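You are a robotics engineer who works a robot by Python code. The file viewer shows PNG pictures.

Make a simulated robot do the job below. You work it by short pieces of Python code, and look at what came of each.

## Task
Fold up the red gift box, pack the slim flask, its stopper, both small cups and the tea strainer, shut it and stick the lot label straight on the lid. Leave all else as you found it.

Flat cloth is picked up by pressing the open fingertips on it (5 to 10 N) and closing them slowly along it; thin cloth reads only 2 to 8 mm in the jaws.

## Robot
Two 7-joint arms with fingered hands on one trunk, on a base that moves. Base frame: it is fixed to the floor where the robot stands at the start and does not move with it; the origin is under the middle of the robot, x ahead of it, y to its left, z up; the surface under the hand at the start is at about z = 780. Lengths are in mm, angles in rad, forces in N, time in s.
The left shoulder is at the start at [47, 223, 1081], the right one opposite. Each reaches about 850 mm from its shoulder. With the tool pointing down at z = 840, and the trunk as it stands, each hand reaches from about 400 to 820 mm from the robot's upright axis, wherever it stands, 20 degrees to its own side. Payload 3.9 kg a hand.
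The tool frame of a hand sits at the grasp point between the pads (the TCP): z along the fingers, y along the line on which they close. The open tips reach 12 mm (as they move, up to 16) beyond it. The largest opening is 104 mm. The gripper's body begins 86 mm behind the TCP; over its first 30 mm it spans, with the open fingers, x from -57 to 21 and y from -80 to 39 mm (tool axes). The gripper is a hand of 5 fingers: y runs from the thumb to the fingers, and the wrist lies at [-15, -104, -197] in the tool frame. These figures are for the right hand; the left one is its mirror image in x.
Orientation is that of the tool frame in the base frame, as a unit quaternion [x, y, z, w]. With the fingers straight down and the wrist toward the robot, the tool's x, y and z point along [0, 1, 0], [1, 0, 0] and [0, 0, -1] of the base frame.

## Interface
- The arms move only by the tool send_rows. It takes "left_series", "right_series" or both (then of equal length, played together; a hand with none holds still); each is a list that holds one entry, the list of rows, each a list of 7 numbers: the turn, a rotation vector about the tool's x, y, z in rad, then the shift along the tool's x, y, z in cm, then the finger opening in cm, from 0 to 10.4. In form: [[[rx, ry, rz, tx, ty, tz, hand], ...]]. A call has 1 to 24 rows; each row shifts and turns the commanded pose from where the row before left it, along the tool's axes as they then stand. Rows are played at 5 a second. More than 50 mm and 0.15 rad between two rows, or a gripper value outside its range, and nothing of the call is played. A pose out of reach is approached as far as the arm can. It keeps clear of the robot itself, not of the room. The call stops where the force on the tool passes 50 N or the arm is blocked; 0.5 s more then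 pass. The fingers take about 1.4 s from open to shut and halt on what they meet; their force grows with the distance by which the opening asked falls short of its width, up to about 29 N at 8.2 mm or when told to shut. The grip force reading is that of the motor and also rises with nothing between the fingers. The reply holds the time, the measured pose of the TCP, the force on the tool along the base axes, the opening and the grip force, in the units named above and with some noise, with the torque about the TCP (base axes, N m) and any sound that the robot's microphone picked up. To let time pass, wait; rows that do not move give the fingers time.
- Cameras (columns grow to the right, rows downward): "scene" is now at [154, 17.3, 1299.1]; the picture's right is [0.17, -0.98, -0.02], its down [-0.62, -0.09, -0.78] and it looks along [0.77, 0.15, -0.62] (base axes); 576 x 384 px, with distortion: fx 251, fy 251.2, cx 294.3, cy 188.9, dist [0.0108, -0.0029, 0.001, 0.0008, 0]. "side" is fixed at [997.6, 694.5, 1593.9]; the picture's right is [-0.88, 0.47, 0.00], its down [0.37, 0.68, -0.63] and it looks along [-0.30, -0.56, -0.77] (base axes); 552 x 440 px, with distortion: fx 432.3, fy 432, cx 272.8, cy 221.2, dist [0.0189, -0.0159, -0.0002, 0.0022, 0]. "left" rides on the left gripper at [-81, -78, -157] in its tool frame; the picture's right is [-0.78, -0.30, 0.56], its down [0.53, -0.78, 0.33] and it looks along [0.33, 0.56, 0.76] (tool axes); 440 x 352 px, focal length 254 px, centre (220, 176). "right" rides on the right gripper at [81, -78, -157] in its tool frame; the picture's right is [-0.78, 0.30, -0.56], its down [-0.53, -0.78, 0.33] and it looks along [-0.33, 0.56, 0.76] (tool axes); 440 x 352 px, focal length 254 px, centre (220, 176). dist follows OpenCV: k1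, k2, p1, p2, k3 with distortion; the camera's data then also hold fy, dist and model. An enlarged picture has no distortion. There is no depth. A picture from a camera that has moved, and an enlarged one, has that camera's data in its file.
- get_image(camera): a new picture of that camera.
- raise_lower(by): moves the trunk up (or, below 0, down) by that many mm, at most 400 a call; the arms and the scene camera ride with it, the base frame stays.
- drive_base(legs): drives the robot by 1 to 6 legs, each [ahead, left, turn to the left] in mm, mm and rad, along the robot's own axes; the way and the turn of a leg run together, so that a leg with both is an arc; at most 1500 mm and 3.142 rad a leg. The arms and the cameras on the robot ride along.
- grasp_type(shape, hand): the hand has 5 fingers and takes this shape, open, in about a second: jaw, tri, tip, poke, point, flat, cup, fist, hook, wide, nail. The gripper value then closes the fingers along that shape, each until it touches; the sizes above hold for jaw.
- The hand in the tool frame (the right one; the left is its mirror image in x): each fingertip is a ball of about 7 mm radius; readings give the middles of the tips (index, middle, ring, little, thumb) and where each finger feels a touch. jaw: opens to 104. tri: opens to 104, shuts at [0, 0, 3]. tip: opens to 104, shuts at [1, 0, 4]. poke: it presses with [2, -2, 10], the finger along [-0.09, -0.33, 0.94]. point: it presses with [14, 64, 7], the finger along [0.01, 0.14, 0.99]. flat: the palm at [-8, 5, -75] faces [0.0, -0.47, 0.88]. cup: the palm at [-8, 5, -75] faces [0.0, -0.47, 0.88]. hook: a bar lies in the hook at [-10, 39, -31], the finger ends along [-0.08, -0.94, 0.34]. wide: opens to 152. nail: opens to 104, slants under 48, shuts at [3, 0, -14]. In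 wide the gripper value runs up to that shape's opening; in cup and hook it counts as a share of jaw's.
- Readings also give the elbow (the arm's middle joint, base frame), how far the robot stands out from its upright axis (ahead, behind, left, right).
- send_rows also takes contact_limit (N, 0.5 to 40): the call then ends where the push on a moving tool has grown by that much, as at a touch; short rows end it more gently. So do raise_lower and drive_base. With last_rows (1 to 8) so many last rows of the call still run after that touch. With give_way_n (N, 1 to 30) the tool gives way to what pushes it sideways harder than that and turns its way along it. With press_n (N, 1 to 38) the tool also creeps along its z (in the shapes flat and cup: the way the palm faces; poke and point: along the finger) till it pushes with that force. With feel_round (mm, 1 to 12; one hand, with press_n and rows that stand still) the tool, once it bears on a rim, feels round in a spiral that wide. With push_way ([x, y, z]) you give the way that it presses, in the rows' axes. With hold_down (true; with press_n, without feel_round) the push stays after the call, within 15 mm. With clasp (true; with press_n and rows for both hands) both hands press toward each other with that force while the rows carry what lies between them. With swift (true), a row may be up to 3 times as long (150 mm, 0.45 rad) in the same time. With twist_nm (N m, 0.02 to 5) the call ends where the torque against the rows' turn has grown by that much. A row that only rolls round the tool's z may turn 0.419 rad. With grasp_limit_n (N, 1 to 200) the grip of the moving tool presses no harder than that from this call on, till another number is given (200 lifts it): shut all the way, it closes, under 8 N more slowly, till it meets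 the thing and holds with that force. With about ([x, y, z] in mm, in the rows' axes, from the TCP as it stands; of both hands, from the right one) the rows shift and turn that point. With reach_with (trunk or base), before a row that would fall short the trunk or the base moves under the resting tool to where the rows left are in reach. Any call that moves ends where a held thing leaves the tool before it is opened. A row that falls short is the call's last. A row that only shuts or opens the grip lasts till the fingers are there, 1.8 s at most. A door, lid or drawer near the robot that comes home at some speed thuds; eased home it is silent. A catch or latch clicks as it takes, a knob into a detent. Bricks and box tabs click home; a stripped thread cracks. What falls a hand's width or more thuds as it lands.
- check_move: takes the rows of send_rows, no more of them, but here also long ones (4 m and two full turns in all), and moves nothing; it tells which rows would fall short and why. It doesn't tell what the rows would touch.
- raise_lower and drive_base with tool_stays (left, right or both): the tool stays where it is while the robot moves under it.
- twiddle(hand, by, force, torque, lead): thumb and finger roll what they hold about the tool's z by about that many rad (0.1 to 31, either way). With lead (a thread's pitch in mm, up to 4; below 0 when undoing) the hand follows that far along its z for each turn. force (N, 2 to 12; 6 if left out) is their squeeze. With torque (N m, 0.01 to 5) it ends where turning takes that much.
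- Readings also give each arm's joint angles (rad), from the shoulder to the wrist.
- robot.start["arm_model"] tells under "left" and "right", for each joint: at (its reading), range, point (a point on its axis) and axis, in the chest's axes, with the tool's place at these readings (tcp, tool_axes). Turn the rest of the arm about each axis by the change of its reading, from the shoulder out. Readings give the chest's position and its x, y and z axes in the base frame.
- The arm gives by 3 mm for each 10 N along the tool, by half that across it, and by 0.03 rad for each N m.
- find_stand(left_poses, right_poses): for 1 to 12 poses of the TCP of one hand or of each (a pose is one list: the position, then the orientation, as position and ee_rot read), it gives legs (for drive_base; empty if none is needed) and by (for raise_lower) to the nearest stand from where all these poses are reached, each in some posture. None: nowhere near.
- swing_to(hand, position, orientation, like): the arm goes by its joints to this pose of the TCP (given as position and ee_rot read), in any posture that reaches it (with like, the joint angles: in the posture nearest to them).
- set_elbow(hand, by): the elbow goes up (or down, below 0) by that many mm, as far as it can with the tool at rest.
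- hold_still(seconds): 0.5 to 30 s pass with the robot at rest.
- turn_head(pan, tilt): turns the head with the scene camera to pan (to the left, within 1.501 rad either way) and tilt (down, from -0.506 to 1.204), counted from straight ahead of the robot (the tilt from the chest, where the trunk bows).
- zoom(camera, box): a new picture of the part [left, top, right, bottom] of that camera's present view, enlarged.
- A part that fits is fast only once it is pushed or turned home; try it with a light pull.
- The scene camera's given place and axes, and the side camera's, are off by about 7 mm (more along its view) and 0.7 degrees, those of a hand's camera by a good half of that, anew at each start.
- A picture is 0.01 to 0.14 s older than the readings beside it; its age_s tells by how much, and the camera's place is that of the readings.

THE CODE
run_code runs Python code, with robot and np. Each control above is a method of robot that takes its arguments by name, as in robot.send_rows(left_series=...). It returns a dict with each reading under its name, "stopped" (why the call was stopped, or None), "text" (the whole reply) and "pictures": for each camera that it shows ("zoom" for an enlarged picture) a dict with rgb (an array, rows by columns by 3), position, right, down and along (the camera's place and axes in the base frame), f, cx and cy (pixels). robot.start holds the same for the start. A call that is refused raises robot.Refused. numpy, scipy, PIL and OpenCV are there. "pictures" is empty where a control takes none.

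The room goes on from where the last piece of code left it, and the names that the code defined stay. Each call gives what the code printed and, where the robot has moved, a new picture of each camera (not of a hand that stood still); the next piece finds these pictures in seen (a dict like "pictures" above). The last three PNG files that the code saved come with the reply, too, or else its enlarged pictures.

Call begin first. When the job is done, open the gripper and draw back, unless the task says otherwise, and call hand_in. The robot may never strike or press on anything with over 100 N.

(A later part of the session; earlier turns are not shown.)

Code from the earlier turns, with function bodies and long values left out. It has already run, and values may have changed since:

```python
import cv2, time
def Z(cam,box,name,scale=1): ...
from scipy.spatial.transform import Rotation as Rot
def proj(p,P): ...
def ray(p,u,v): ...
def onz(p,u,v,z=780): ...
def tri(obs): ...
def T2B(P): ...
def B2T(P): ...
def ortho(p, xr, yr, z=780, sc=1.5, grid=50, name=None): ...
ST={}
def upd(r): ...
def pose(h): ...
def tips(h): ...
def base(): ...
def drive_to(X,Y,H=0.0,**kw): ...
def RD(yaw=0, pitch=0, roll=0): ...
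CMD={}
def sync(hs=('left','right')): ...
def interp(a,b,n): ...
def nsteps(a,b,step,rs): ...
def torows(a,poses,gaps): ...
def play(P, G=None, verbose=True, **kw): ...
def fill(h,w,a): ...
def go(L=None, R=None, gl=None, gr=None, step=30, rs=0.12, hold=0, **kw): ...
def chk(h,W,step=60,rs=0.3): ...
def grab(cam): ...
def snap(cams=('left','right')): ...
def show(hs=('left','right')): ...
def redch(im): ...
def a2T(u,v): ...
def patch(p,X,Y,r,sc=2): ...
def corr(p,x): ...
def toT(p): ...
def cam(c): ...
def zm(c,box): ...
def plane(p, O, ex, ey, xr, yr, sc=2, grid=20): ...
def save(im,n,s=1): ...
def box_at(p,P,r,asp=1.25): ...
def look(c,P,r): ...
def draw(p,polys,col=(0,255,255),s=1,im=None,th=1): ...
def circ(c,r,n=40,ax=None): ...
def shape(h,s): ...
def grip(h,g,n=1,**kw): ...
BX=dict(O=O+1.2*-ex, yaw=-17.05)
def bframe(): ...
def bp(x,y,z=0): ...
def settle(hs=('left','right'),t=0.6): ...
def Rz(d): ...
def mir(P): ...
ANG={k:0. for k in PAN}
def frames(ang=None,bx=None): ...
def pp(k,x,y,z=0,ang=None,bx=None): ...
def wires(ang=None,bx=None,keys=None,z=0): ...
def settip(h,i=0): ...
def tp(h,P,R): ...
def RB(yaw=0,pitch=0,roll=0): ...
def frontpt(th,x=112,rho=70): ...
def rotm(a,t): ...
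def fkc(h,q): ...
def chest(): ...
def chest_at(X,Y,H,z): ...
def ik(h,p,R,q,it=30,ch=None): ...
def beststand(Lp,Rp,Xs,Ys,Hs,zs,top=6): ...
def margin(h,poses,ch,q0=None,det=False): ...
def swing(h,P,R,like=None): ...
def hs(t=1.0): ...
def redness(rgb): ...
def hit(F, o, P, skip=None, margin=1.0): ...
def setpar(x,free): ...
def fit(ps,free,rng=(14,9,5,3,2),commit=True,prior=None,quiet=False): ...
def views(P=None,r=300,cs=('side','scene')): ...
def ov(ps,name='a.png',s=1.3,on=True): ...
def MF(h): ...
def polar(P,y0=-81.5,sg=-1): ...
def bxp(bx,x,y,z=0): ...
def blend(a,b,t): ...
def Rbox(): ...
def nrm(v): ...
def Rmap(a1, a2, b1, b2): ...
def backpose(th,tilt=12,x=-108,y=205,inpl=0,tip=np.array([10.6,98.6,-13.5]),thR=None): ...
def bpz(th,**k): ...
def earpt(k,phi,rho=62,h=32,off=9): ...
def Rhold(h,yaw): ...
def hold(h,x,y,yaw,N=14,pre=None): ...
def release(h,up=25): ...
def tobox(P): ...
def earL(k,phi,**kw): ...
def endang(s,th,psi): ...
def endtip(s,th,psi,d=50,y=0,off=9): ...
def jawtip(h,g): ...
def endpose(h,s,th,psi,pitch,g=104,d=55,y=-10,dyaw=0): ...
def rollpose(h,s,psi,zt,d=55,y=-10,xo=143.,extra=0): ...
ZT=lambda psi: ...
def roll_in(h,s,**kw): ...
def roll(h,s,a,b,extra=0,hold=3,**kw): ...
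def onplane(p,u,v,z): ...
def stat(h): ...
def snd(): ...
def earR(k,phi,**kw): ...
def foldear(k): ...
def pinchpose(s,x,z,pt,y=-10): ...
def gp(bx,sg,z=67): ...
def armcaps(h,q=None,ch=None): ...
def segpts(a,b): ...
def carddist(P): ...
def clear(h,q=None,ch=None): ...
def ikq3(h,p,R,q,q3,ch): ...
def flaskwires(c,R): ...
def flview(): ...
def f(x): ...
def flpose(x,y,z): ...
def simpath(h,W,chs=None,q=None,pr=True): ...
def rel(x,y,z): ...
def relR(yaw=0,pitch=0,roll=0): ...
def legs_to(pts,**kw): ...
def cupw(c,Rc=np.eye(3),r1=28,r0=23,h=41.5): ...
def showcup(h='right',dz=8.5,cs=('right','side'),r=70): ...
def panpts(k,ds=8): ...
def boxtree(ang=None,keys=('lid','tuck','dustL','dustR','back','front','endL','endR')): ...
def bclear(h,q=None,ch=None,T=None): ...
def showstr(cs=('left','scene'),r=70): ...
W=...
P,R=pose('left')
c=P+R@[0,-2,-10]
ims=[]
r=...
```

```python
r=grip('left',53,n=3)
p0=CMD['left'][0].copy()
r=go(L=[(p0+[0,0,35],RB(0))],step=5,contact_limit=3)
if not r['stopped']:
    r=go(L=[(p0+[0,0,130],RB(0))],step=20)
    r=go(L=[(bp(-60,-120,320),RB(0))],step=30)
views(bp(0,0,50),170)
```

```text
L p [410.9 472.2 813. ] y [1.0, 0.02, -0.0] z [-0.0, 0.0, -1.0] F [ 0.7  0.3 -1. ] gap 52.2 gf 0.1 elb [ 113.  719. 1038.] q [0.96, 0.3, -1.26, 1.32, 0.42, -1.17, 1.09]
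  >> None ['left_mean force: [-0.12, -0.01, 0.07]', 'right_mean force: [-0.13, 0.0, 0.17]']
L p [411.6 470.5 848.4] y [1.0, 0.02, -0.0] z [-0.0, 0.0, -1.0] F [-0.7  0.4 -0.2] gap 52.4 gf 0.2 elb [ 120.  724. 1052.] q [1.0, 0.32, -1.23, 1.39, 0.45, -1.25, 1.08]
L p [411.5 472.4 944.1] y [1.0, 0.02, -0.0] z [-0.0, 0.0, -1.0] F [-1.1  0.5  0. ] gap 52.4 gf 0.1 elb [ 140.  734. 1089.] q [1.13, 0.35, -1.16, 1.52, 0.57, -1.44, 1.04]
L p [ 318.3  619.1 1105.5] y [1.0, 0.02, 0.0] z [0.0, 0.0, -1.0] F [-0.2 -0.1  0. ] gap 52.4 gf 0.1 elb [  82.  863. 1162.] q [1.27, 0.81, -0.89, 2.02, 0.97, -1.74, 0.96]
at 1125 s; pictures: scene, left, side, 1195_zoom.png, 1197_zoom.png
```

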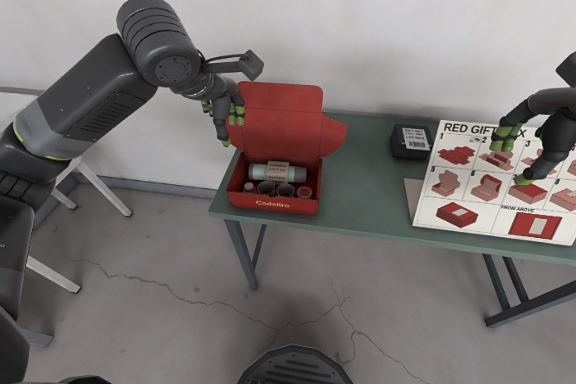

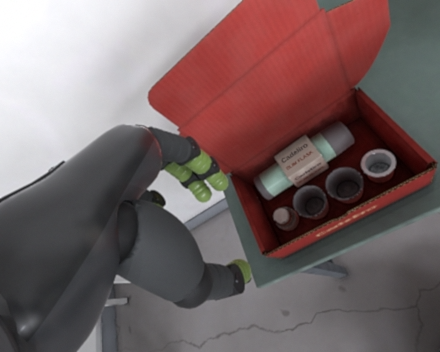

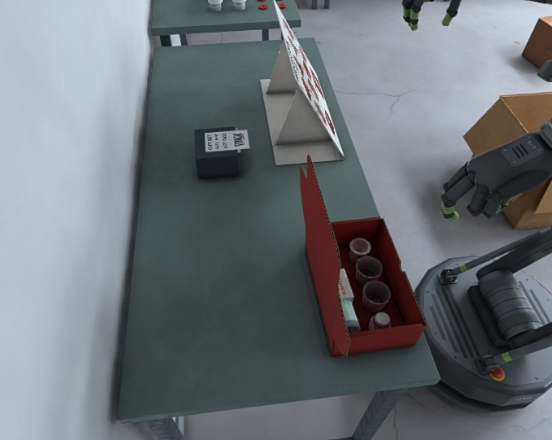

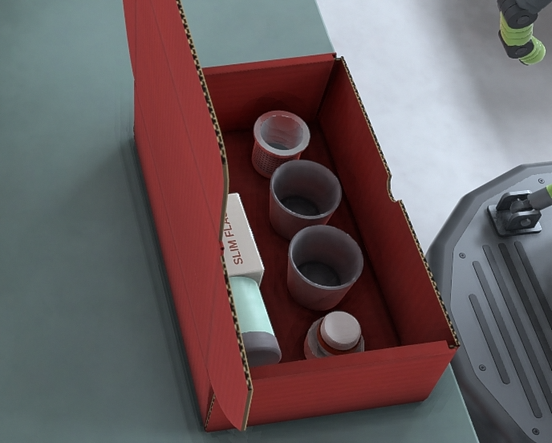

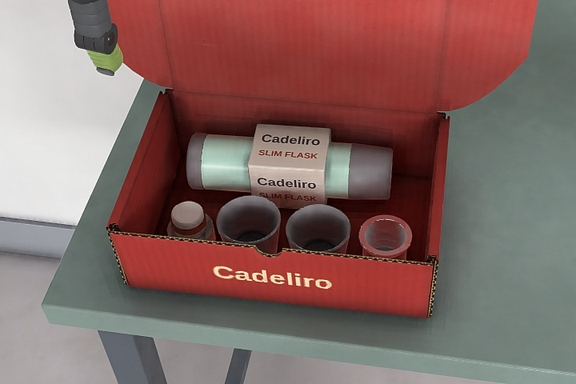

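```python
r=go(L=[(rel(400,270,1165),relR())],step=30)
def flap_pt(sg,d,s,z=-10.4,ang=None): return pp('dustR' if sg>0 else 'dustL',sg*(123+d),163+s,z,ang)
def A(**k): a=dict(ANG); a.update(k); return a
# stands
Lp=[(flap_pt(-1,55,108,ang=A(dustL=f)),RB(0,0,-30)) for f in (0,50,97)]+[(flap_pt(-1,22,135,ang=A(dustL=95,lid=l,back=90)),RB(0,0,-40)) for l in (0,40,70)]+[(pp('tuck',-20,322+40,-1.5),RB(0))]
Rp=[(flap_pt(1,55,108,ang=A(dustR=f)),RB(0,0,30)) for f in (0,50,97)]+[(flap_pt(1,22,135,ang=A(dustR=95,lid=l,back=90)),RB(0,0,40)) for l in (0,40,70)]+[(pp('tuck',20,322+40,-1.5),RB(0))]
o=beststand(Lp,Rp,[-200,-150,-100,-50],[555],[0],[1100,1160,1214,1260],top=8)
```

```text
L p [ 238.2  688.9 1165.2] y [1.0, 0.0, 0.0] z [0.0, 0.0, -1.0] F [0.4 0.7 0.2] gap 52.4 gf 0.1 elb [  16.  924. 1190.] q [1.3, 1.08, -0.68, 2.21, 1.26, -1.81, 0.9]
[0.57, 0.6, 0.57, -100.0, 555.0, 0.0, 1214.0]
[0.57, 0.6, 0.57, -100.0, 555.0, 0.0, 1260.0]
[0.55, 0.55, 0.59, -50.0, 555.0, 0.0, 1260.0]
[0.51, 0.51, 0.55, -100.0, 555.0, 0.0, 1160.0]
[0.47, 0.47, 0.51, -50.0, 555.0, 0.0, 1214.0]
[0.39, 0.39, 0.43, -100.0, 555.0, 0.0, 1100.0]
[0.34, 0.38, 0.34, -150.0, 555.0, 0.0, 1100.0]
[0.34, 0.38, 0.34, -150.0, 555.0, 0.0, 1160.0]
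at 1126 s; pictures: scene, left, side
```

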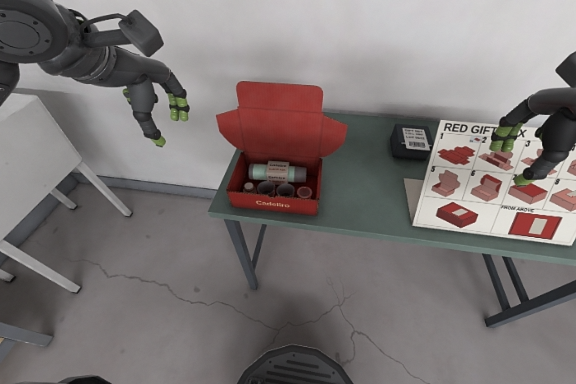

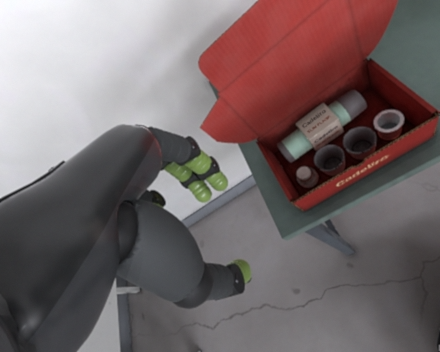

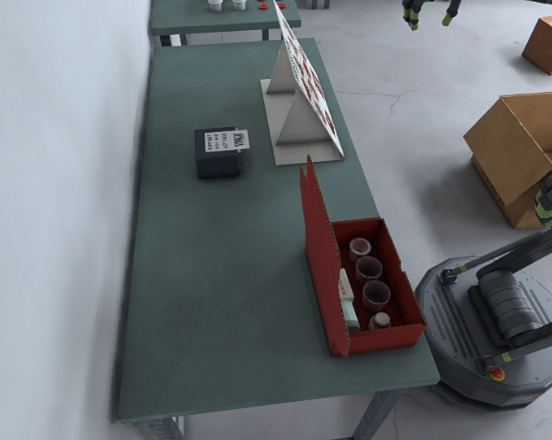

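```python
legs_to([(-100,555,0)])
upd(robot.turn_head(pan=0.0,tilt=0.75))
shape('left','poke'); settle()
def allviews(P=None,r=260,cs=('side','scene','left','right')):
    P=bp(0,40,140) if P is None else P; ps=[]
    for c in cs:
        try: ps.append(look(c,P,r))
        except Exception as e:
            ps.append(cam(c))
    return ps
ps=allviews()
fit(ps,['X','Y','yaw','back','lid','front','tuck','dustL','dustR'],rng=(6,3,2))
ov(ps)
```

```text
base [-101.7  555.2   -0. ] None
fit n 838 med 0.6 O [437.7 560.4 784.9] yaw 1.31 tilt [0 0] {'back': (84.8, 9), 'lid': (1.4, 10), 'front': (86.3, 122), 'tuck': (2.5, 75), 'dustL': (-0.1, 51), 'dustR': (1.5, 45)}
at 1132 s; pictures: scene, right, left, side
```

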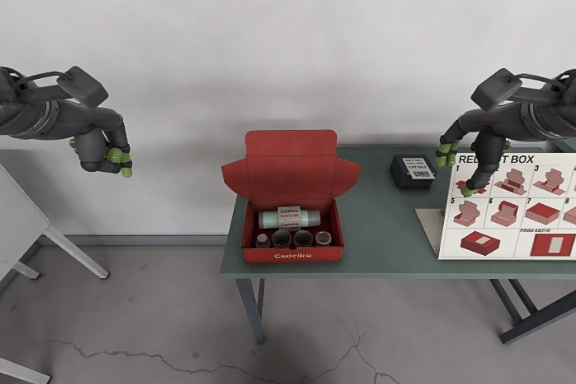

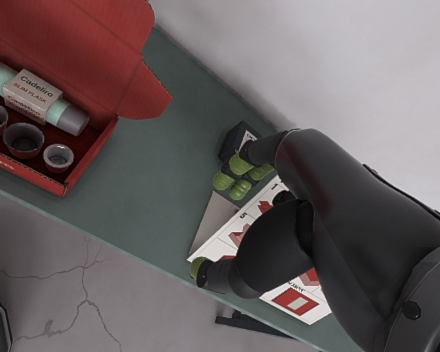

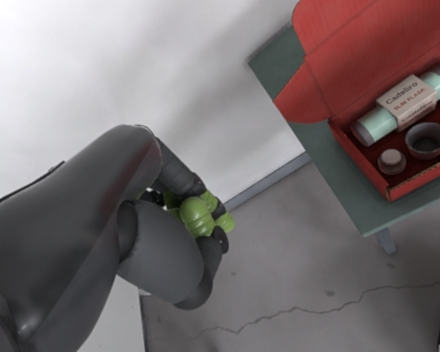

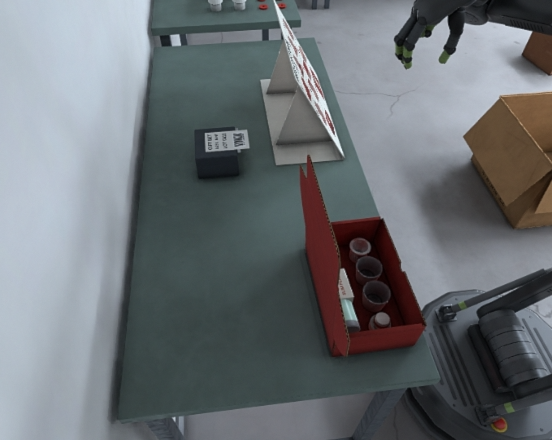

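View /workdir/runs/start0/a.png

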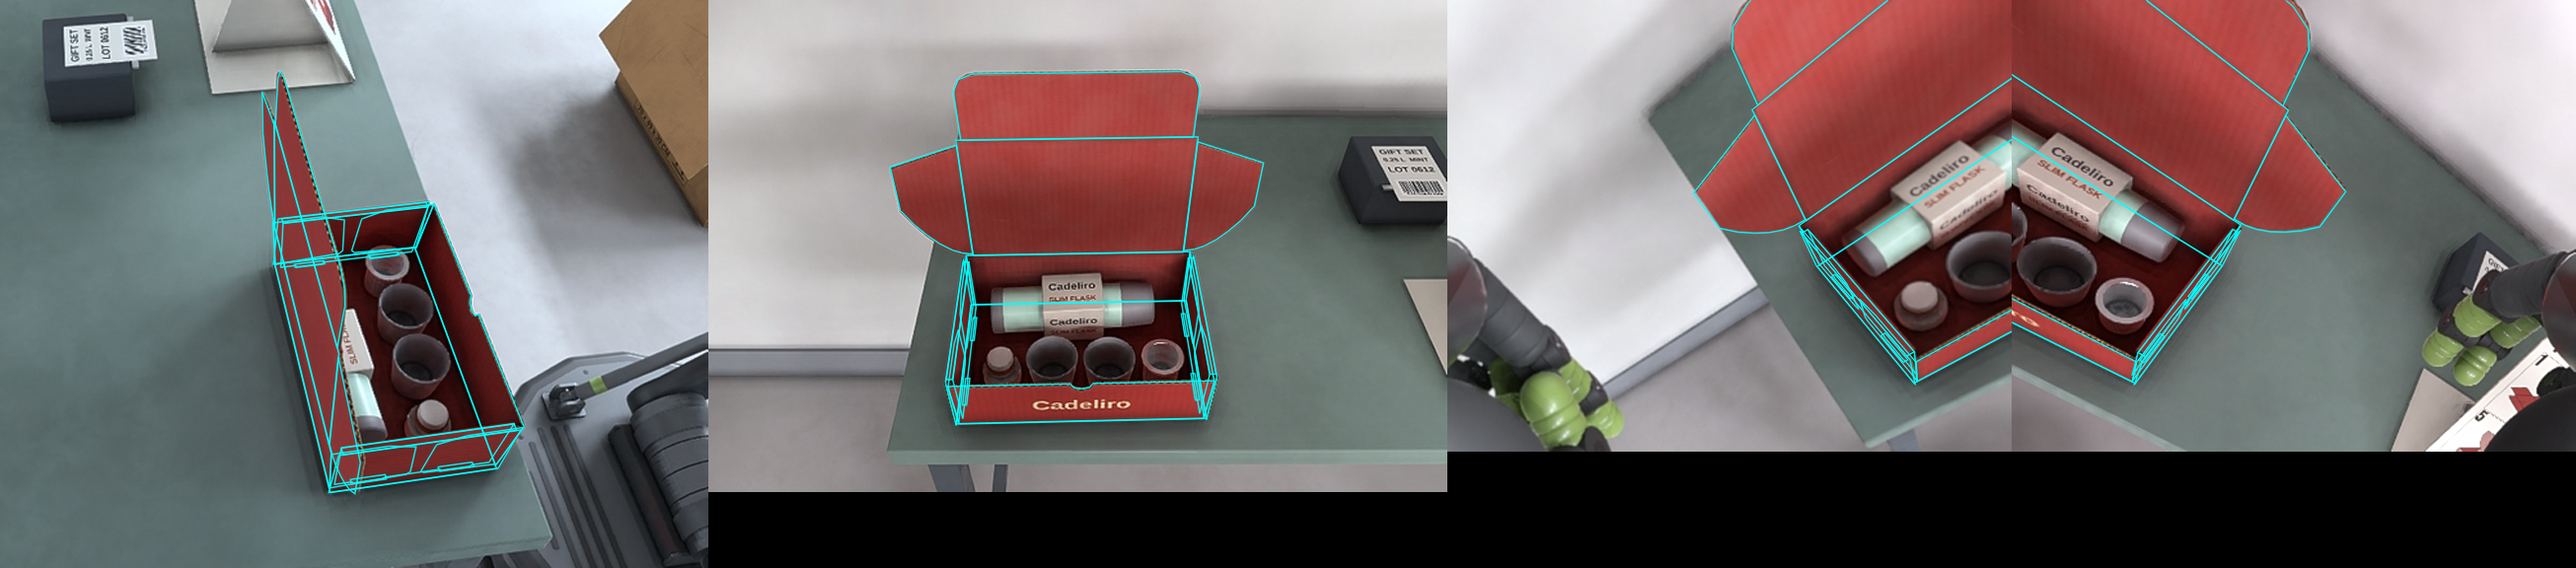

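```python
ANG.update(dustL=0.0,dustR=0.0,back=85.3,lid=1.2,tuck=1.5)
print(settip('left'))
def pinch_pose(x,r=55,ang=None,pitch=None):
    c=pp('tuck',x,322+r,-1.5,ang); R=RB(0,pitch or 0,0)
    return (c-R@[0,-1,3.5],R)
P,R=pinch_pose(20)
RL=RB(0,0,-30)
pl0=flap_pt(-1,57,112,-24)
print(P,tobox(P),tobox(pl0))
WL=[tp('left',pl0+[-60,60,190],RB(0,0,-15)),tp('left',pl0+[0,25,80],RL)]
WR=[(P+[-80,-100,90],R),(P+[0,0,50],R)]
r=chk('left',WL); r=chk('right',WR+[(P,R)])
r=go(L=WL,R=WR,gr=44,step=30,hold=2); settle()
r=go(R=[(P+[0,0,30],R)],step=10,hold=2)
print([tobox(t).round(1) for t in tips('right')], tobox(pp('tuck',20,397,-1.5)))
ps=[look('side',P,130),look('scene',P,200),look('right',P,80)]; ov(ps,s=1)
```

```text
[-2.3  1.1  2.9]
[ 538.9  542.7 1081.8] [ 20.  100.8 296.9] [-180.   117.5  190.1]
left every row is in reach
left fingertips at the last pose, as now bent (base frame): [[792.0, 515.0, 1054.0], [799.0, 549.0, 1092.0], [803.0, 566.0, 1091.0], [806.0, 580.0, 1091.0], [795.0, 532.0, 1095.0]]
right every row is in reach
right fingertips at the last pose, as now bent (base frame): [[735.0, 306.0, 1077.0], [729.0, 288.0, 1077.0], [685.0, 288.0, 1137.0], [679.0, 277.0, 1143.0], [666.0, 321.0, 1078.0]]
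L p [ 551.9  768.5 1058.6] y [1.0, 0.02, -0.0] z [0.01, -0.5, -0.87] F [-0.7  0.2  0.6] gap 0.0 gf 0.1 elb [ 169.  953. 1116.] q [1.13, 0.61, -0.68, 1.24, 1.15, -1.19, 0.54]
R p [ 540.   541.1 1127.8] y [1.0, 0.01, -0.0] z [-0.0, 0.0, -1.0] F [ 0.2 -0.  -0.1] gap 43.3 gf 0.0 elb [ 240.  310. 1229.] q [1.57, 0.12, -1.15, 1.06, 0.86, -1.49, 0.82]
  >> None ['left_mean force: [0.21, 0.0, -0.02]', 'right_mean force: [0.21, -0.07, -0.16]']
R p [ 538.9  542.4 1109.8] y [1.0, 0.02, -0.0] z [-0.0, -0.0, -1.0] F [ 0.  -0.1  0.3] gap 43.3 gf 0.1 elb [ 239.  308. 1217.] q [1.53, 0.13, -1.16, 1.1, 0.84, -1.47, 0.83]
  >> None ['left_mean force: [-0.29, -0.06, 0.1]', 'right_mean force: [-0.08, 0.16, -0.15]']
[array([ 11.1, 130.4, 320.3]), array([ 29.6, 130.1, 320.7]), array([ 45. ,  93.7, 381.1]), array([ 56.5,  93.2, 386.9]), array([ 20.6,  71.2, 321.7])] [ 20.  100.5 313.4]
at 1138 s; pictures: scene, right, left, side, a.png
```

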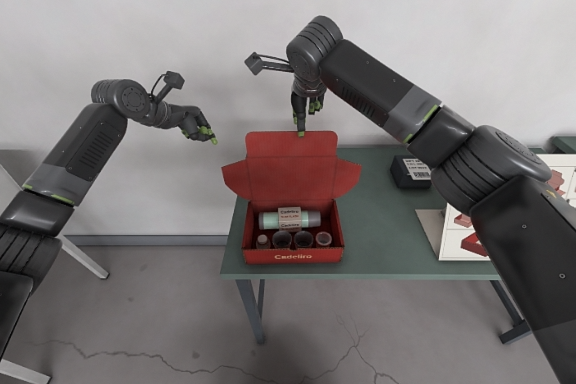

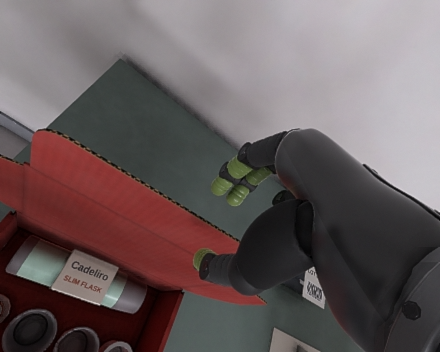

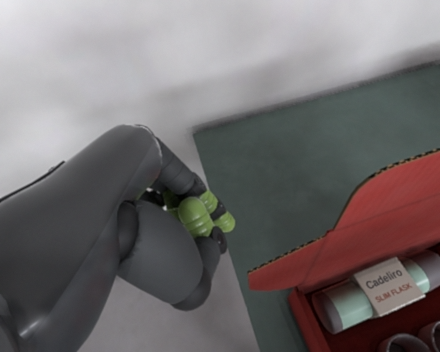

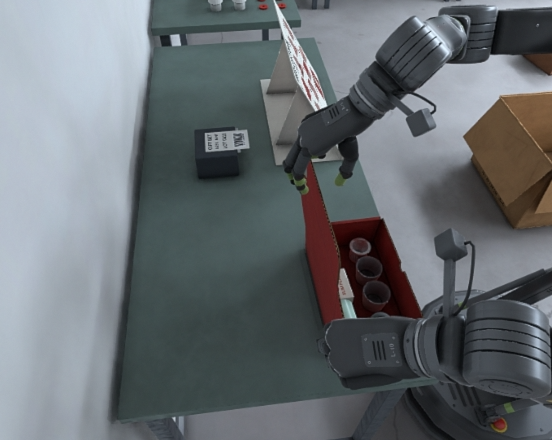

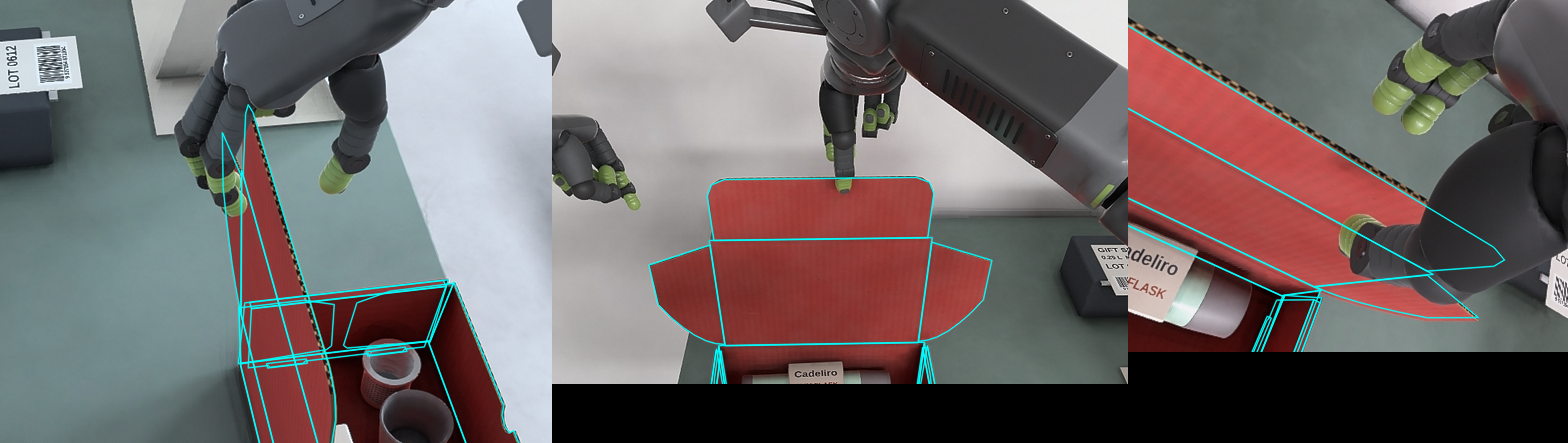

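```python
r=go(R=[(P,R)],step=8,hold=1,contact_limit=3)
if not r['stopped']:
    r=grip('right',0,n=3,grasp_limit_n=16)
    r=go(L=[tp('left',pl0+[0,8,30],RL)],step=15); settle(['left'])
    r=go(L=[tp('left',pl0,RL)],step=8,hold=2,contact_limit=3)
    print(tobox(tips('left')[0]))
ps=[look('scene',bp(-80,90,220),170),look('left',pl0,90),look('right',P,80)]; ov(ps,s=1)
```

```text
R p [ 537.8  542.1 1082.7] y [1.0, 0.03, -0.0] z [-0.0, -0.0, -1.0] F [ 1.  -0.  -0.7] gap 43.3 gf 0.0 elb [ 240.  300. 1201.] q [1.5, 0.15, -1.2, 1.13, 0.84, -1.43, 0.86]
R p [ 537.9  542.5 1082.5] y [1.0, 0.03, -0.0] z [-0.0, -0.0, -1.0] F [ 0.7  0.2 -0.8] gap 0.0 gf 15.2 elb [ 240.  300. 1201.] q [1.5, 0.15, -1.2, 1.13, 0.84, -1.43, 0.86]
  >> None ['left_mean force: [-0.07, 0.16, 0.0]', 'right_mean force: [0.19, 0.18, 0.17]', 'right_touch: [[8.6, -1.2, 3.7], [-9.0, -1.8, 3.9], -, -, [-0.4, -5.1, 2.3]]']
L p [ 547.3  754.8 1003.1] y [1.0, 0.02, -0.0] z [0.01, -0.5, -0.87] F [-0.6 -0.   0.1] gap 0.0 gf 0.1 elb [ 162.  954. 1089.] q [1.05, 0.6, -0.73, 1.26, 1.13, -1.08, 0.56]
  >> None ['right_touch: [[8.0, -1.8, 4.4], [-9.3, -1.9, 4.1], -, -, [0.4, -4.5, 2.9]]']
L p [550.1 746.3 976.4] y [1.0, 0.02, -0.0] z [0.01, -0.5, -0.87] F [-0.6 -0.3  0.1] gap 0.0 gf 0.1 elb [ 162.  945. 1082.] q [1.01, 0.58, -0.74, 1.23, 1.1, -1.03, 0.55]
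  >> None ['left_mean force: [0.52, -0.07, -0.33]', 'right_mean force: [0.37, 0.46, 0.07]', 'right_touch: [[8.5, -1.3, 3.6], [-9.2, -1.2, 3.4], -, -, [0.2, -5.4, 3.3]]']
[-179.8  117.7  190.1]
at 1146 s; pictures: scene, right, left, side, a.png
```

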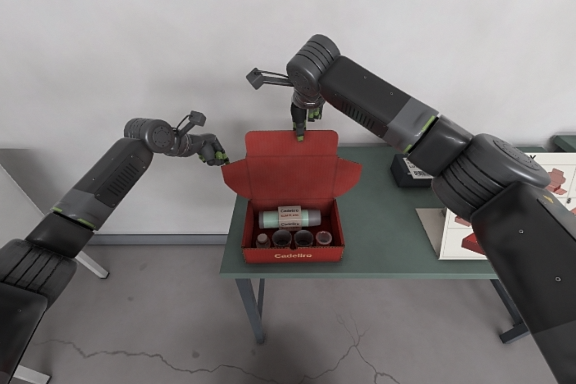

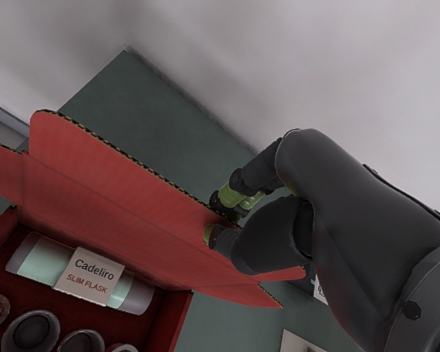

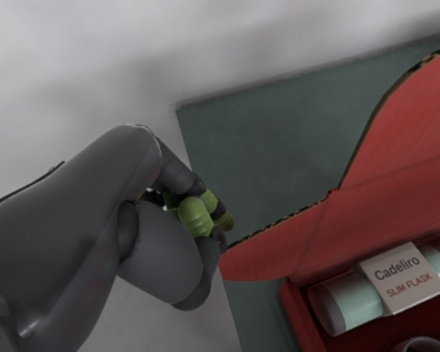

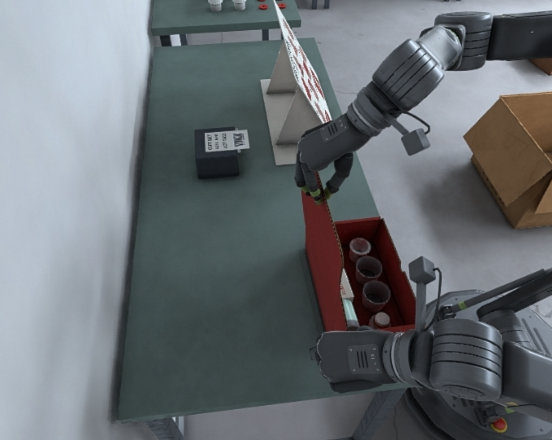

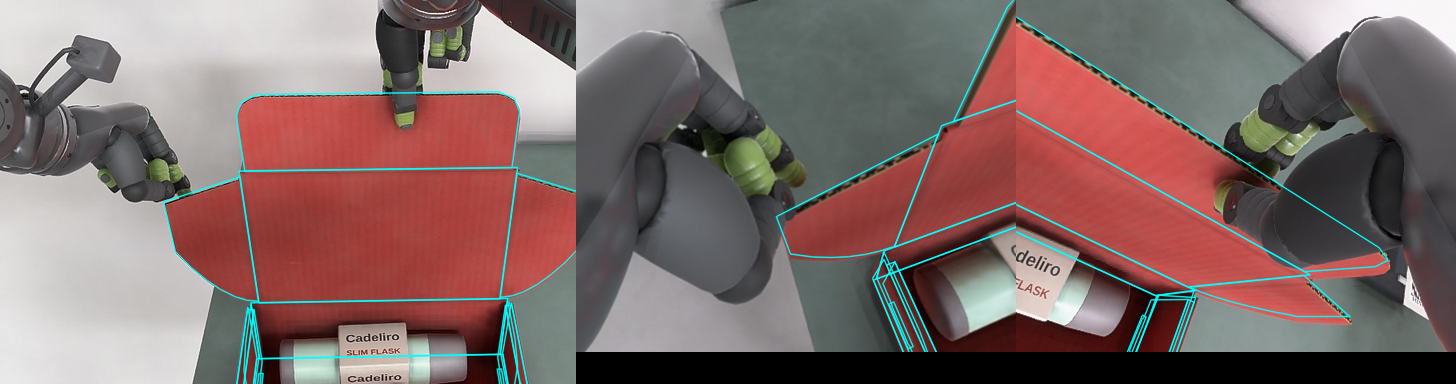

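```python
ANG.update(lid=2.1)
def flap_arc(sg,f0,f1,d=57,s=112,df=4):
    k='dustR' if sg>0 else 'dustL'; n=max(1,int(abs(f1-f0)/df+0.5))
    return [flap_pt(sg,d,s,-10.4,A(**{k:f})) for f in np.linspace(f0,f1,n+1)[1:]]
pts=flap_arc(-1,-12,50)
r=play({'left':[tp('left',p,RL) for p in pts]+[tp('left',pts[-1],RL)]*3},contact_limit=9)
print(tobox(tips('left')[0]),tobox(pts[-1]))
ANG.update(dustL=50)
ps=[look('scene',bp(-80,60,200),170),look('left',pts[-1],90),cam('right')]; ov(ps,s=1)
```

```text
L p [485.9 731.1 979.2] y [1.0, 0.02, -0.0] z [0.01, -0.5, -0.87] F [ 1.   0.6 -0.4] gap 0.0 gf 0.0 elb [ 121.  980. 1063.] q [0.88, 0.7, -0.72, 1.57, 1.03, -1.07, 0.76]
  >> None ['left_mean force: [0.89, -0.08, -0.32]', 'left_touch: [[-3.8, -7.1, 2.8], -, -, -, -]', 'right_mean force: [-0.92, 0.81, -0.01]', 'right_touch: [[7.5, -2.8, 3.0], [-10.5, 0.1, 3.8], -, -, [-0.1, -5.3, 3.0]]']
[-166.2   51.1  193.8] [-166.5   55.4  193.3]
at 1150 s; pictures: scene, left, side, a.png
```

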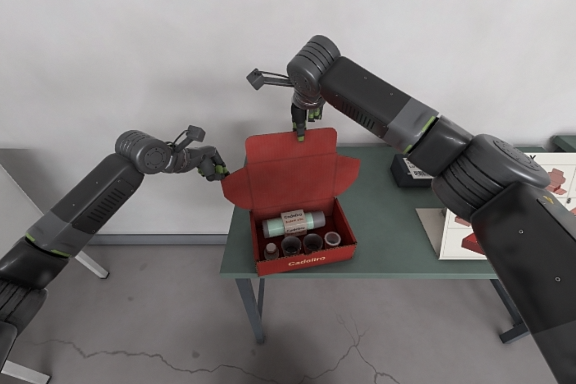

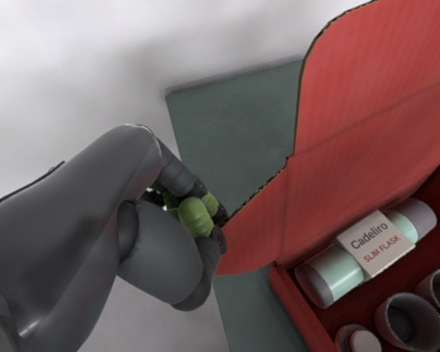

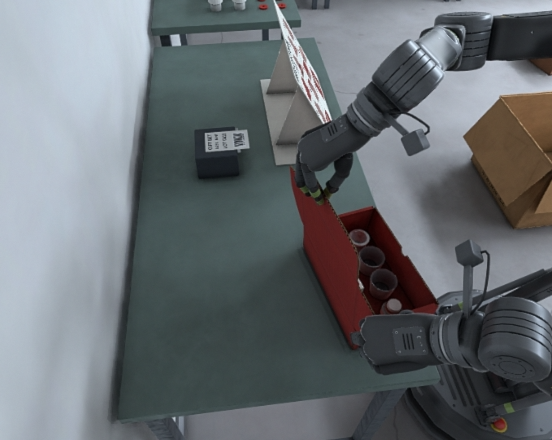

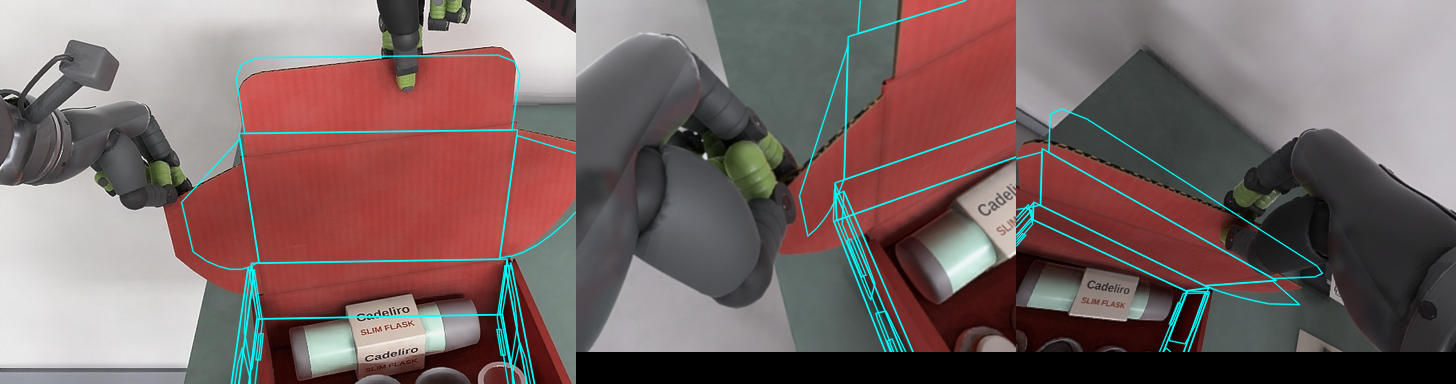

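```python
settle(['left'])
t0=tips('left')[0]
r=go(L=[tp('left',t0+[22,18,0],RL)],step=6,hold=2)
r=go(L=[tp('left',t0+[10,70,110],RL)],step=20,hold=2)
ANG.update(dustL=0)
# initial guess: rotate about the pinch
pc=pose('right')[0]; BX0=dict(BX)
def rotbx(da,pc):
    o=np.array(BX0['O'],float); return {**BX0,'O':np.r_[pc[:2]+(Rot.from_euler('z',da,degrees=True).as_matrix()@(o-pc))[:2],o[2]],'yaw':BX0['yaw']+da}
BX.update(rotbx(11,pc))
ps=allviews(cs=('side','scene','left'))
fit(ps,['X','Y','yaw'],rng=(12,8,5,3))
fit(ps,['X','Y','yaw','back','lid','tuck','dustL','dustR'],rng=(5,3,2))
ov(ps,s=1)
```

```text
L p [506.2 748.3 980.9] y [1.0, 0.02, 0.01] z [0.02, -0.5, -0.87] F [-0.1 -0.3  0.6] gap 0.0 gf 0.0 elb [ 129.  976. 1068.] q [0.91, 0.69, -0.71, 1.47, 1.08, -1.06, 0.66]
  >> None ['left_mean force: [0.14, -0.13, -0.01]', 'right_mean force: [-0.3, -0.25, -0.1]', 'right_touch: [[7.8, -3.7, 3.4], [-11.5, 0.3, 3.8], -, -, [0.6, -4.7, 3.8]]']
L p [ 493.8  798.2 1091.5] y [1.0, 0.02, 0.0] z [0.01, -0.5, -0.87] F [-0.7  1.5  0.1] gap 0.0 gf 0.2 elb [ 129. 1004. 1121.] q [1.08, 0.79, -0.64, 1.5, 1.23, -1.26, 0.64]
  >> None ['left_mean force: [0.13, 0.12, 0.2]', 'right_mean force: [0.09, -0.57, -0.12]', 'right_touch: [[7.9, -4.0, 3.0], [-7.6, -0.8, 3.7], -, -, [1.4, -4.5, 3.1]]']
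fit n 559 med 1.11 O [422.9 539.  784.9] yaw 12.07 tilt [0 0] {}
fit n 641 med 0.55 O [422.7 538.9 784.9] yaw 11.9 tilt [0 0] {'back': (85.3, 46), 'lid': (-1.5, 8), 'tuck': (0.6, 69), 'dustL': (3.5, 48), 'dustR': (2.1, 48)}
at 1154 s; pictures: scene, left, side, a.png
```

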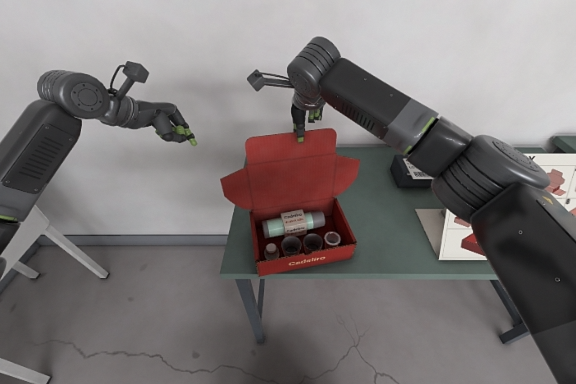

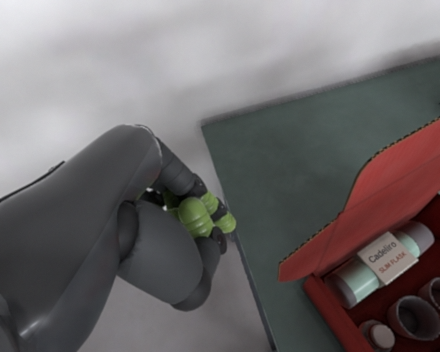

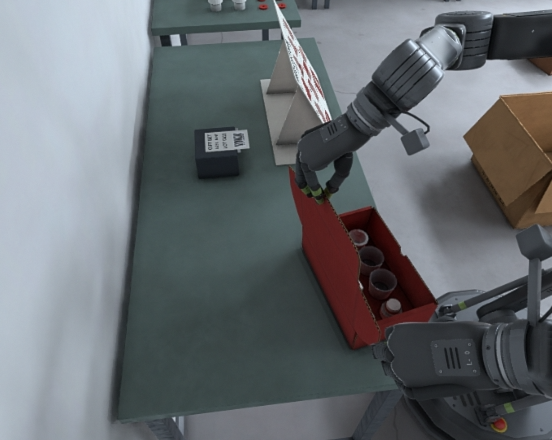

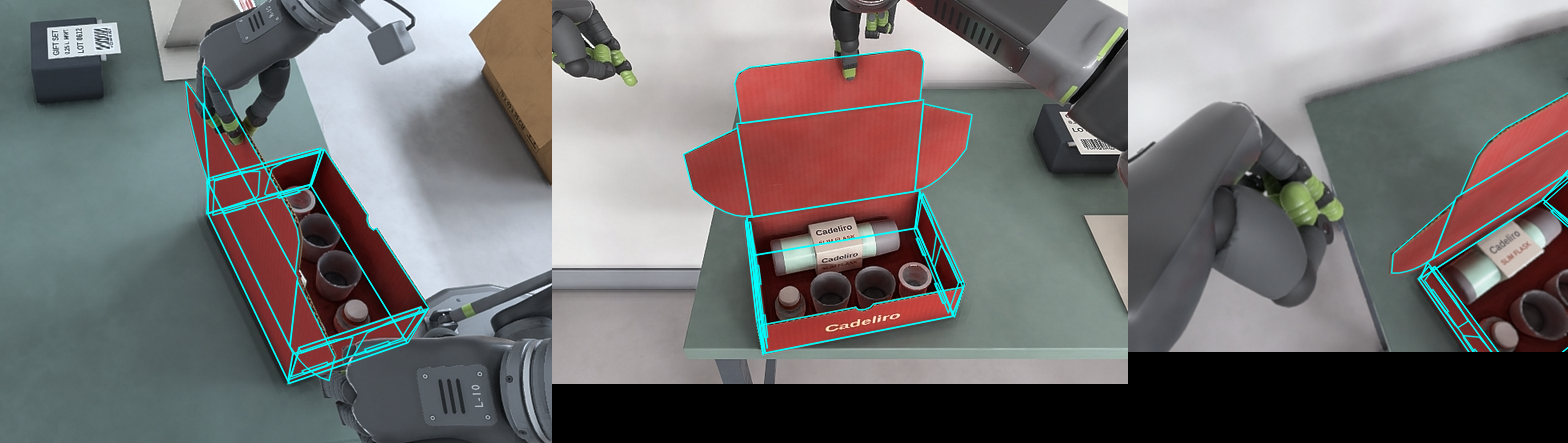

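```python
r=grip('right',44,n=2)
p0,R0_=CMD['right']
r=go(R=[(p0+[0,0,55],R0_)],step=12)
r=go(R=[(np.array([330,380,1150.]),RD(0))],L=[(np.array([330,760,1120.]),RD(0))],step=30)
shape('right','poke'); settle(); print(settip('right'))
def fw(sg,dy=0,bx=None,z=45):
    R,t=frames(None,bx)['floor']; return t+R@np.array([sg*95,-94+dy,z])
RPL=RD(-5,55,0); RPR=RD(15,55,0)
WL=[tp('left',fw(-1,-60,z=160),RD(-5,35,0)),tp('left',fw(-1,-25),RPL)]
WR=[tp('right',fw(1,-60,z=160),RD(15,35,0)),tp('right',fw(1,-25),RPR)]
r=chk('left',WL); r=chk('right',WR)
simpath('left',WL); simpath('right',WR)
```

```text
R p [ 538.3  542.9 1081.1] y [1.0, 0.02, 0.0] z [0.0, 0.0, -1.0] F [-0.3  0.2  0.9] gap 44.5 gf 0.0 elb [ 239.  303. 1201.] q [1.5, 0.15, -1.2, 1.13, 0.84, -1.43, 0.86]
  >> None ['left_mean force: [-0.05, -0.05, 0.2]', 'right_mean force: [-0.35, -0.21, 0.15]']
R p [ 538.2  544.5 1136.8] y [1.0, 0.03, -0.0] z [-0.0, -0.0, -1.0] F [ 0.4 -0.5  0.7] gap 44.5 gf 0.0 elb [ 239.  313. 1232.] q [1.59, 0.12, -1.15, 1.06, 0.88, -1.5, 0.8]
L p [ 333.9  760.7 1119.3] y [1.0, -0.0, 0.0] z [0.0, -0.0, -1.0] F [0.3 0.6 0.5] gap 0.0 gf 0.0 elb [ 128. 1018. 1165.] q [1.27, 0.87, -0.84, 2.18, 1.05, -1.81, 1.02]
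R p [ 329.   379.3 1154.9] y [1.0, 0.01, 0.0] z [0.0, -0.0, -1.0] F [-0.5  0.9 -0.1] gap 44.5 gf 0.0 elb [ 149.  100. 1216.] q [1.51, 0.83, -1.01, 2.15, 1.17, -1.8, 1.13]
[1.3 1.1 3.2]
left left hand would fall short: row 1 (row 1: joint 4 at its end (1 is at the shoulder); short by 128.0 mm and 0.314 rad; another posture of the arm reaches the last pose; with reach_with the robot looks for a place from which the rows are in reach)
left fingertips at the last pose, as now bent (base frame): [[486.0, 462.0, 829.0], [453.0, 492.0, 855.0], [452.0, 510.0, 857.0], [451.0, 524.0, 859.0], [451.0, 476.0, 852.0]]
right right hand would fall short: row 1 (row 1: joint 4 at its end (1 is at the shoulder); short by 85.0 mm and 0.279 rad; another posture of the arm reaches the last pose; with reach_with the robot looks for a place from which the rows are in reach)
right fingertips at the last pose, as now bent (base frame): [[456.0, 274.0, 827.0], [411.0, 268.0, 851.0], [401.0, 253.0, 854.0], [394.0, 241.0, 857.0], [418.0, 282.0, 849.0]]
[250. 603. 947.] err 0.0 mj 0.11 elb [-15. 905. 929.] {'upper': 796, 'fore': 584, 'wrist': 564, 'hand': 492, 'cam': 506}
[284. 610. 831.] err 0.0 mj 0.69 elb [-74. 906. 921.] {'upper': 811, 'fore': 537, 'wrist': 529, 'hand': 468, 'cam': 456}
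[289. 412. 947.] err 0.0 mj 0.08 elb [  23.   56. 1087.] {'upper': 379, 'fore': 356, 'wrist': 352, 'hand': 277, 'cam': 408}
[323. 419. 831.] err 0.0 mj 0.68 elb [-35. 115. 984.] {'upper': 390, 'fore': 283, 'wrist': 261, 'hand': 230, 'cam': 335}
at 1163 s; pictures: scene, right, left, side
```

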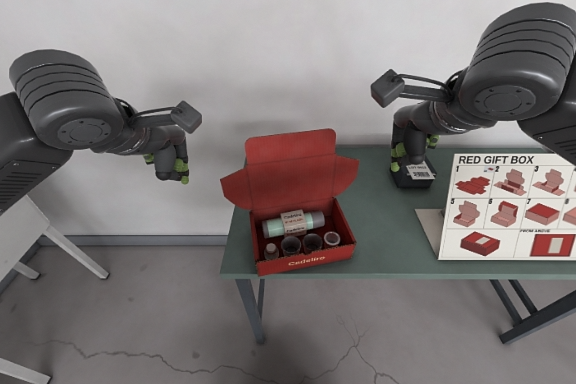

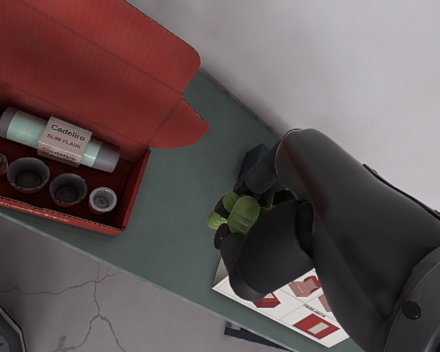

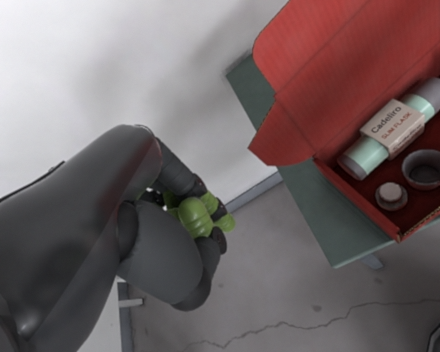

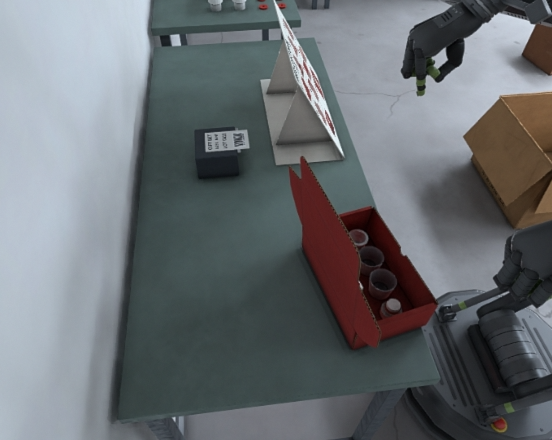

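```python
legs_to([(-250,540,0)])
RPL=RD(-15,50,0); RPR=RD(28,50,0)
WL=[tp('left',fw(-1,-50,z=150),RD(-15,35,0)),tp('left',fw(-1,-25),RPL)]
WR=[tp('right',fw(1,-50,z=150),RD(28,35,0)),tp('right',fw(1,-25),RPR)]
r1=chk('left',WL); r2=chk('right',WR)
if 'every row' in r1['text'] and 'every row' in r2['text']:
    r=go(L=WL,R=WR,step=25,hold=2); settle()
    print(tobox(tips('left')[0]),tobox(tips('right')[0]))
    views(bp(0,0,50),260)
```

```text
base [-251.1  539.4    0. ] None
left every row is in reach
left fingertips at the last pose, as now bent (base frame): [[487.0, 463.0, 829.0], [461.0, 497.0, 858.0], [464.0, 515.0, 860.0], [466.0, 528.0, 863.0], [457.0, 482.0, 855.0]]
right every row is in reach
right fingertips at the last pose, as now bent (base frame): [[457.0, 275.0, 830.0], [417.0, 259.0, 859.0], [411.0, 242.0, 861.0], [406.0, 230.0, 865.0], [420.0, 275.0, 855.0]]
L p [285.6 612.  830.9] y [0.62, -0.17, 0.76] z [0.74, -0.2, -0.64] F [-0.3 -0.2 -0.9] gap 0.0 gf 0.1 elb [-104.  912.  958.] q [0.45, 0.52, -1.13, 1.57, -1.12, -0.69, 1.86]
R p [322.7 419.4 832.5] y [0.57, 0.31, 0.77] z [0.68, 0.36, -0.64] F [ 1.   1.  -0.2] gap 0.0 gf 0.0 elb [-142.  200.  931.] q [0.27, 0.41, -0.51, 1.4, -0.52, 0.12, 0.99]
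  >> None ['left_mean force: [0.33, -0.37, -0.28]', 'right_mean force: [-0.19, 0.11, 0.05]']
[ -96.6 -118.6   44.3] [  94.  -119.8   46.5]
at 1170 s; pictures: scene, right, left, side, 1271_zoom.png, 1273_zoom.png
```

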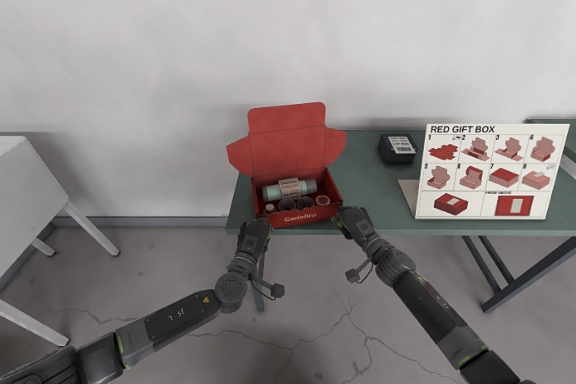

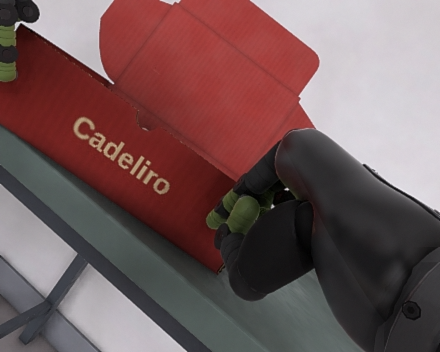

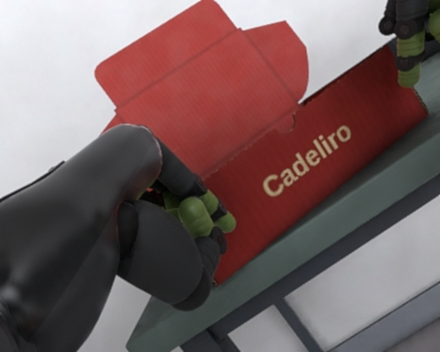

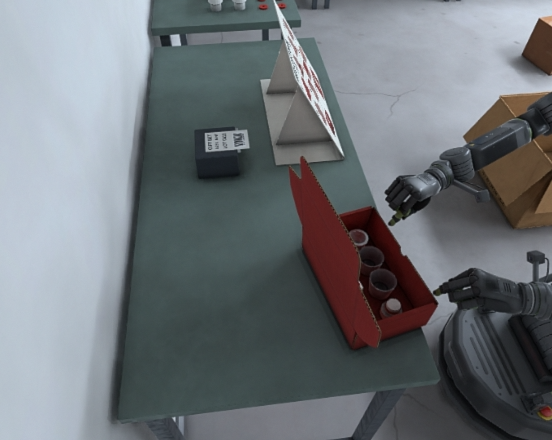

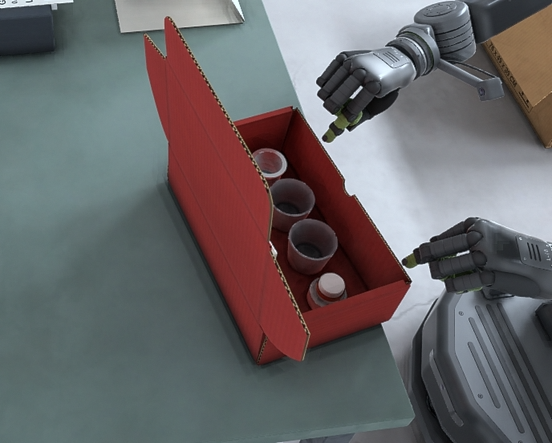

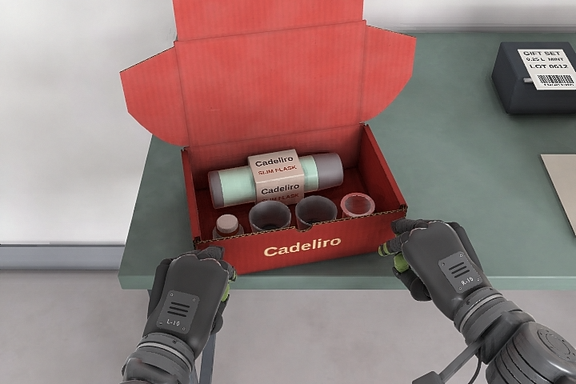

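```python
BXa=dict(BX); 
def bxl(t,O1=(470,540),y1=0.0):
    o=np.array(BXa['O'],float); o[:2]+=t*(np.array(O1)-o[:2]); return {**BXa,'O':o,'yaw':BXa['yaw']+t*(y1-BXa['yaw'])}
PL=[tp('left',fw(-1,dy),RD(-15+5*(1+dy/25),50,0)) for dy in np.linspace(-20,0,5)]
PR=[tp('right',fw(1,dy),RD(28-3*(1+dy/25),50,0)) for dy in np.linspace(-20,0,5)]
for t in np.linspace(0,1,17)[1:]:
    PL.append(tp('left',fw(-1,2,bxl(t)),RD(-10-5*t,50,0))); PR.append(tp('right',fw(1,2,bxl(t)),RD(25-10*t,50,0)))
r=play({'left':PL+[PL[-1]]*2,'right':PR+[PR[-1]]*2},contact_limit=7)
BX.update(bxl(1))
settle()
r=go(L=[(CMD['left'][0]+[-25,0,5],None)],R=[(CMD['right'][0]+[-25,0,5],None)],step=10,hold=2)
ps=allviews(bp(0,20,130))
fit(ps,['X','Y','yaw'],rng=(12,8,5,3))
fit(ps,['X','Y','yaw','back','front','lid','tuck','dustL','dustR'],rng=(5,3,2))
ov(ps[:2],s=1.2)
```

```text
L p [374.6 639.5 831.1] y [0.62, -0.16, 0.77] z [0.74, -0.2, -0.64] F [-0.1  0.1  0. ] gap 0.0 gf 0.0 elb [-59. 887. 977.] q [0.61, 0.44, -1.09, 1.26, -1.24, -0.51, 2.08]
R p [376.4 444.  828.9] y [0.62, 0.17, 0.76] z [0.74, 0.2, -0.65] F [-0.6  0.3  0.7] gap 0.0 gf 0.0 elb [-122.  296.  917.] q [0.31, 0.08, -0.3, 1.25, -0.63, 0.01, 0.8]
  >> None ['left_mean force: [0.03, 0.11, -0.05]', 'right_mean force: [0.05, 0.12, -0.11]']
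L p [348.6 639.  836.8] y [0.62, -0.17, 0.77] z [0.74, -0.2, -0.64] F [ 0.2 -1.1 -0.5] gap 0.0 gf 0.0 elb [-73. 904. 971.] q [0.56, 0.49, -1.09, 1.39, -1.16, -0.55, 1.97]
R p [352.  443.3 835.8] y [0.62, 0.17, 0.76] z [0.74, 0.2, -0.65] F [-0.7  0.1  0. ] gap 0.0 gf 0.2 elb [-145.  284.  912.] q [0.24, 0.13, -0.34, 1.38, -0.61, -0.05, 0.81]
  >> None ['left_mean force: [-0.32, -0.02, 0.15]', 'right_mean force: [0.02, 0.1, 0.19]']
fit n 833 med 1.16 O [470.8 548.9 784.9] yaw 0.21 tilt [0 0] {}
fit n 855 med 0.8 O [470.7 548.8 784.9] yaw 0.33 tilt [0 0] {'back': (84.2, 2), 'front': (86.8, 113), 'lid': (2.4, 10), 'tuck': (-0.9, 84), 'dustL': (0.5, 48), 'dustR': (1.1, 41)}
at 1178 s; pictures: scene, right, left, side, a.png
```

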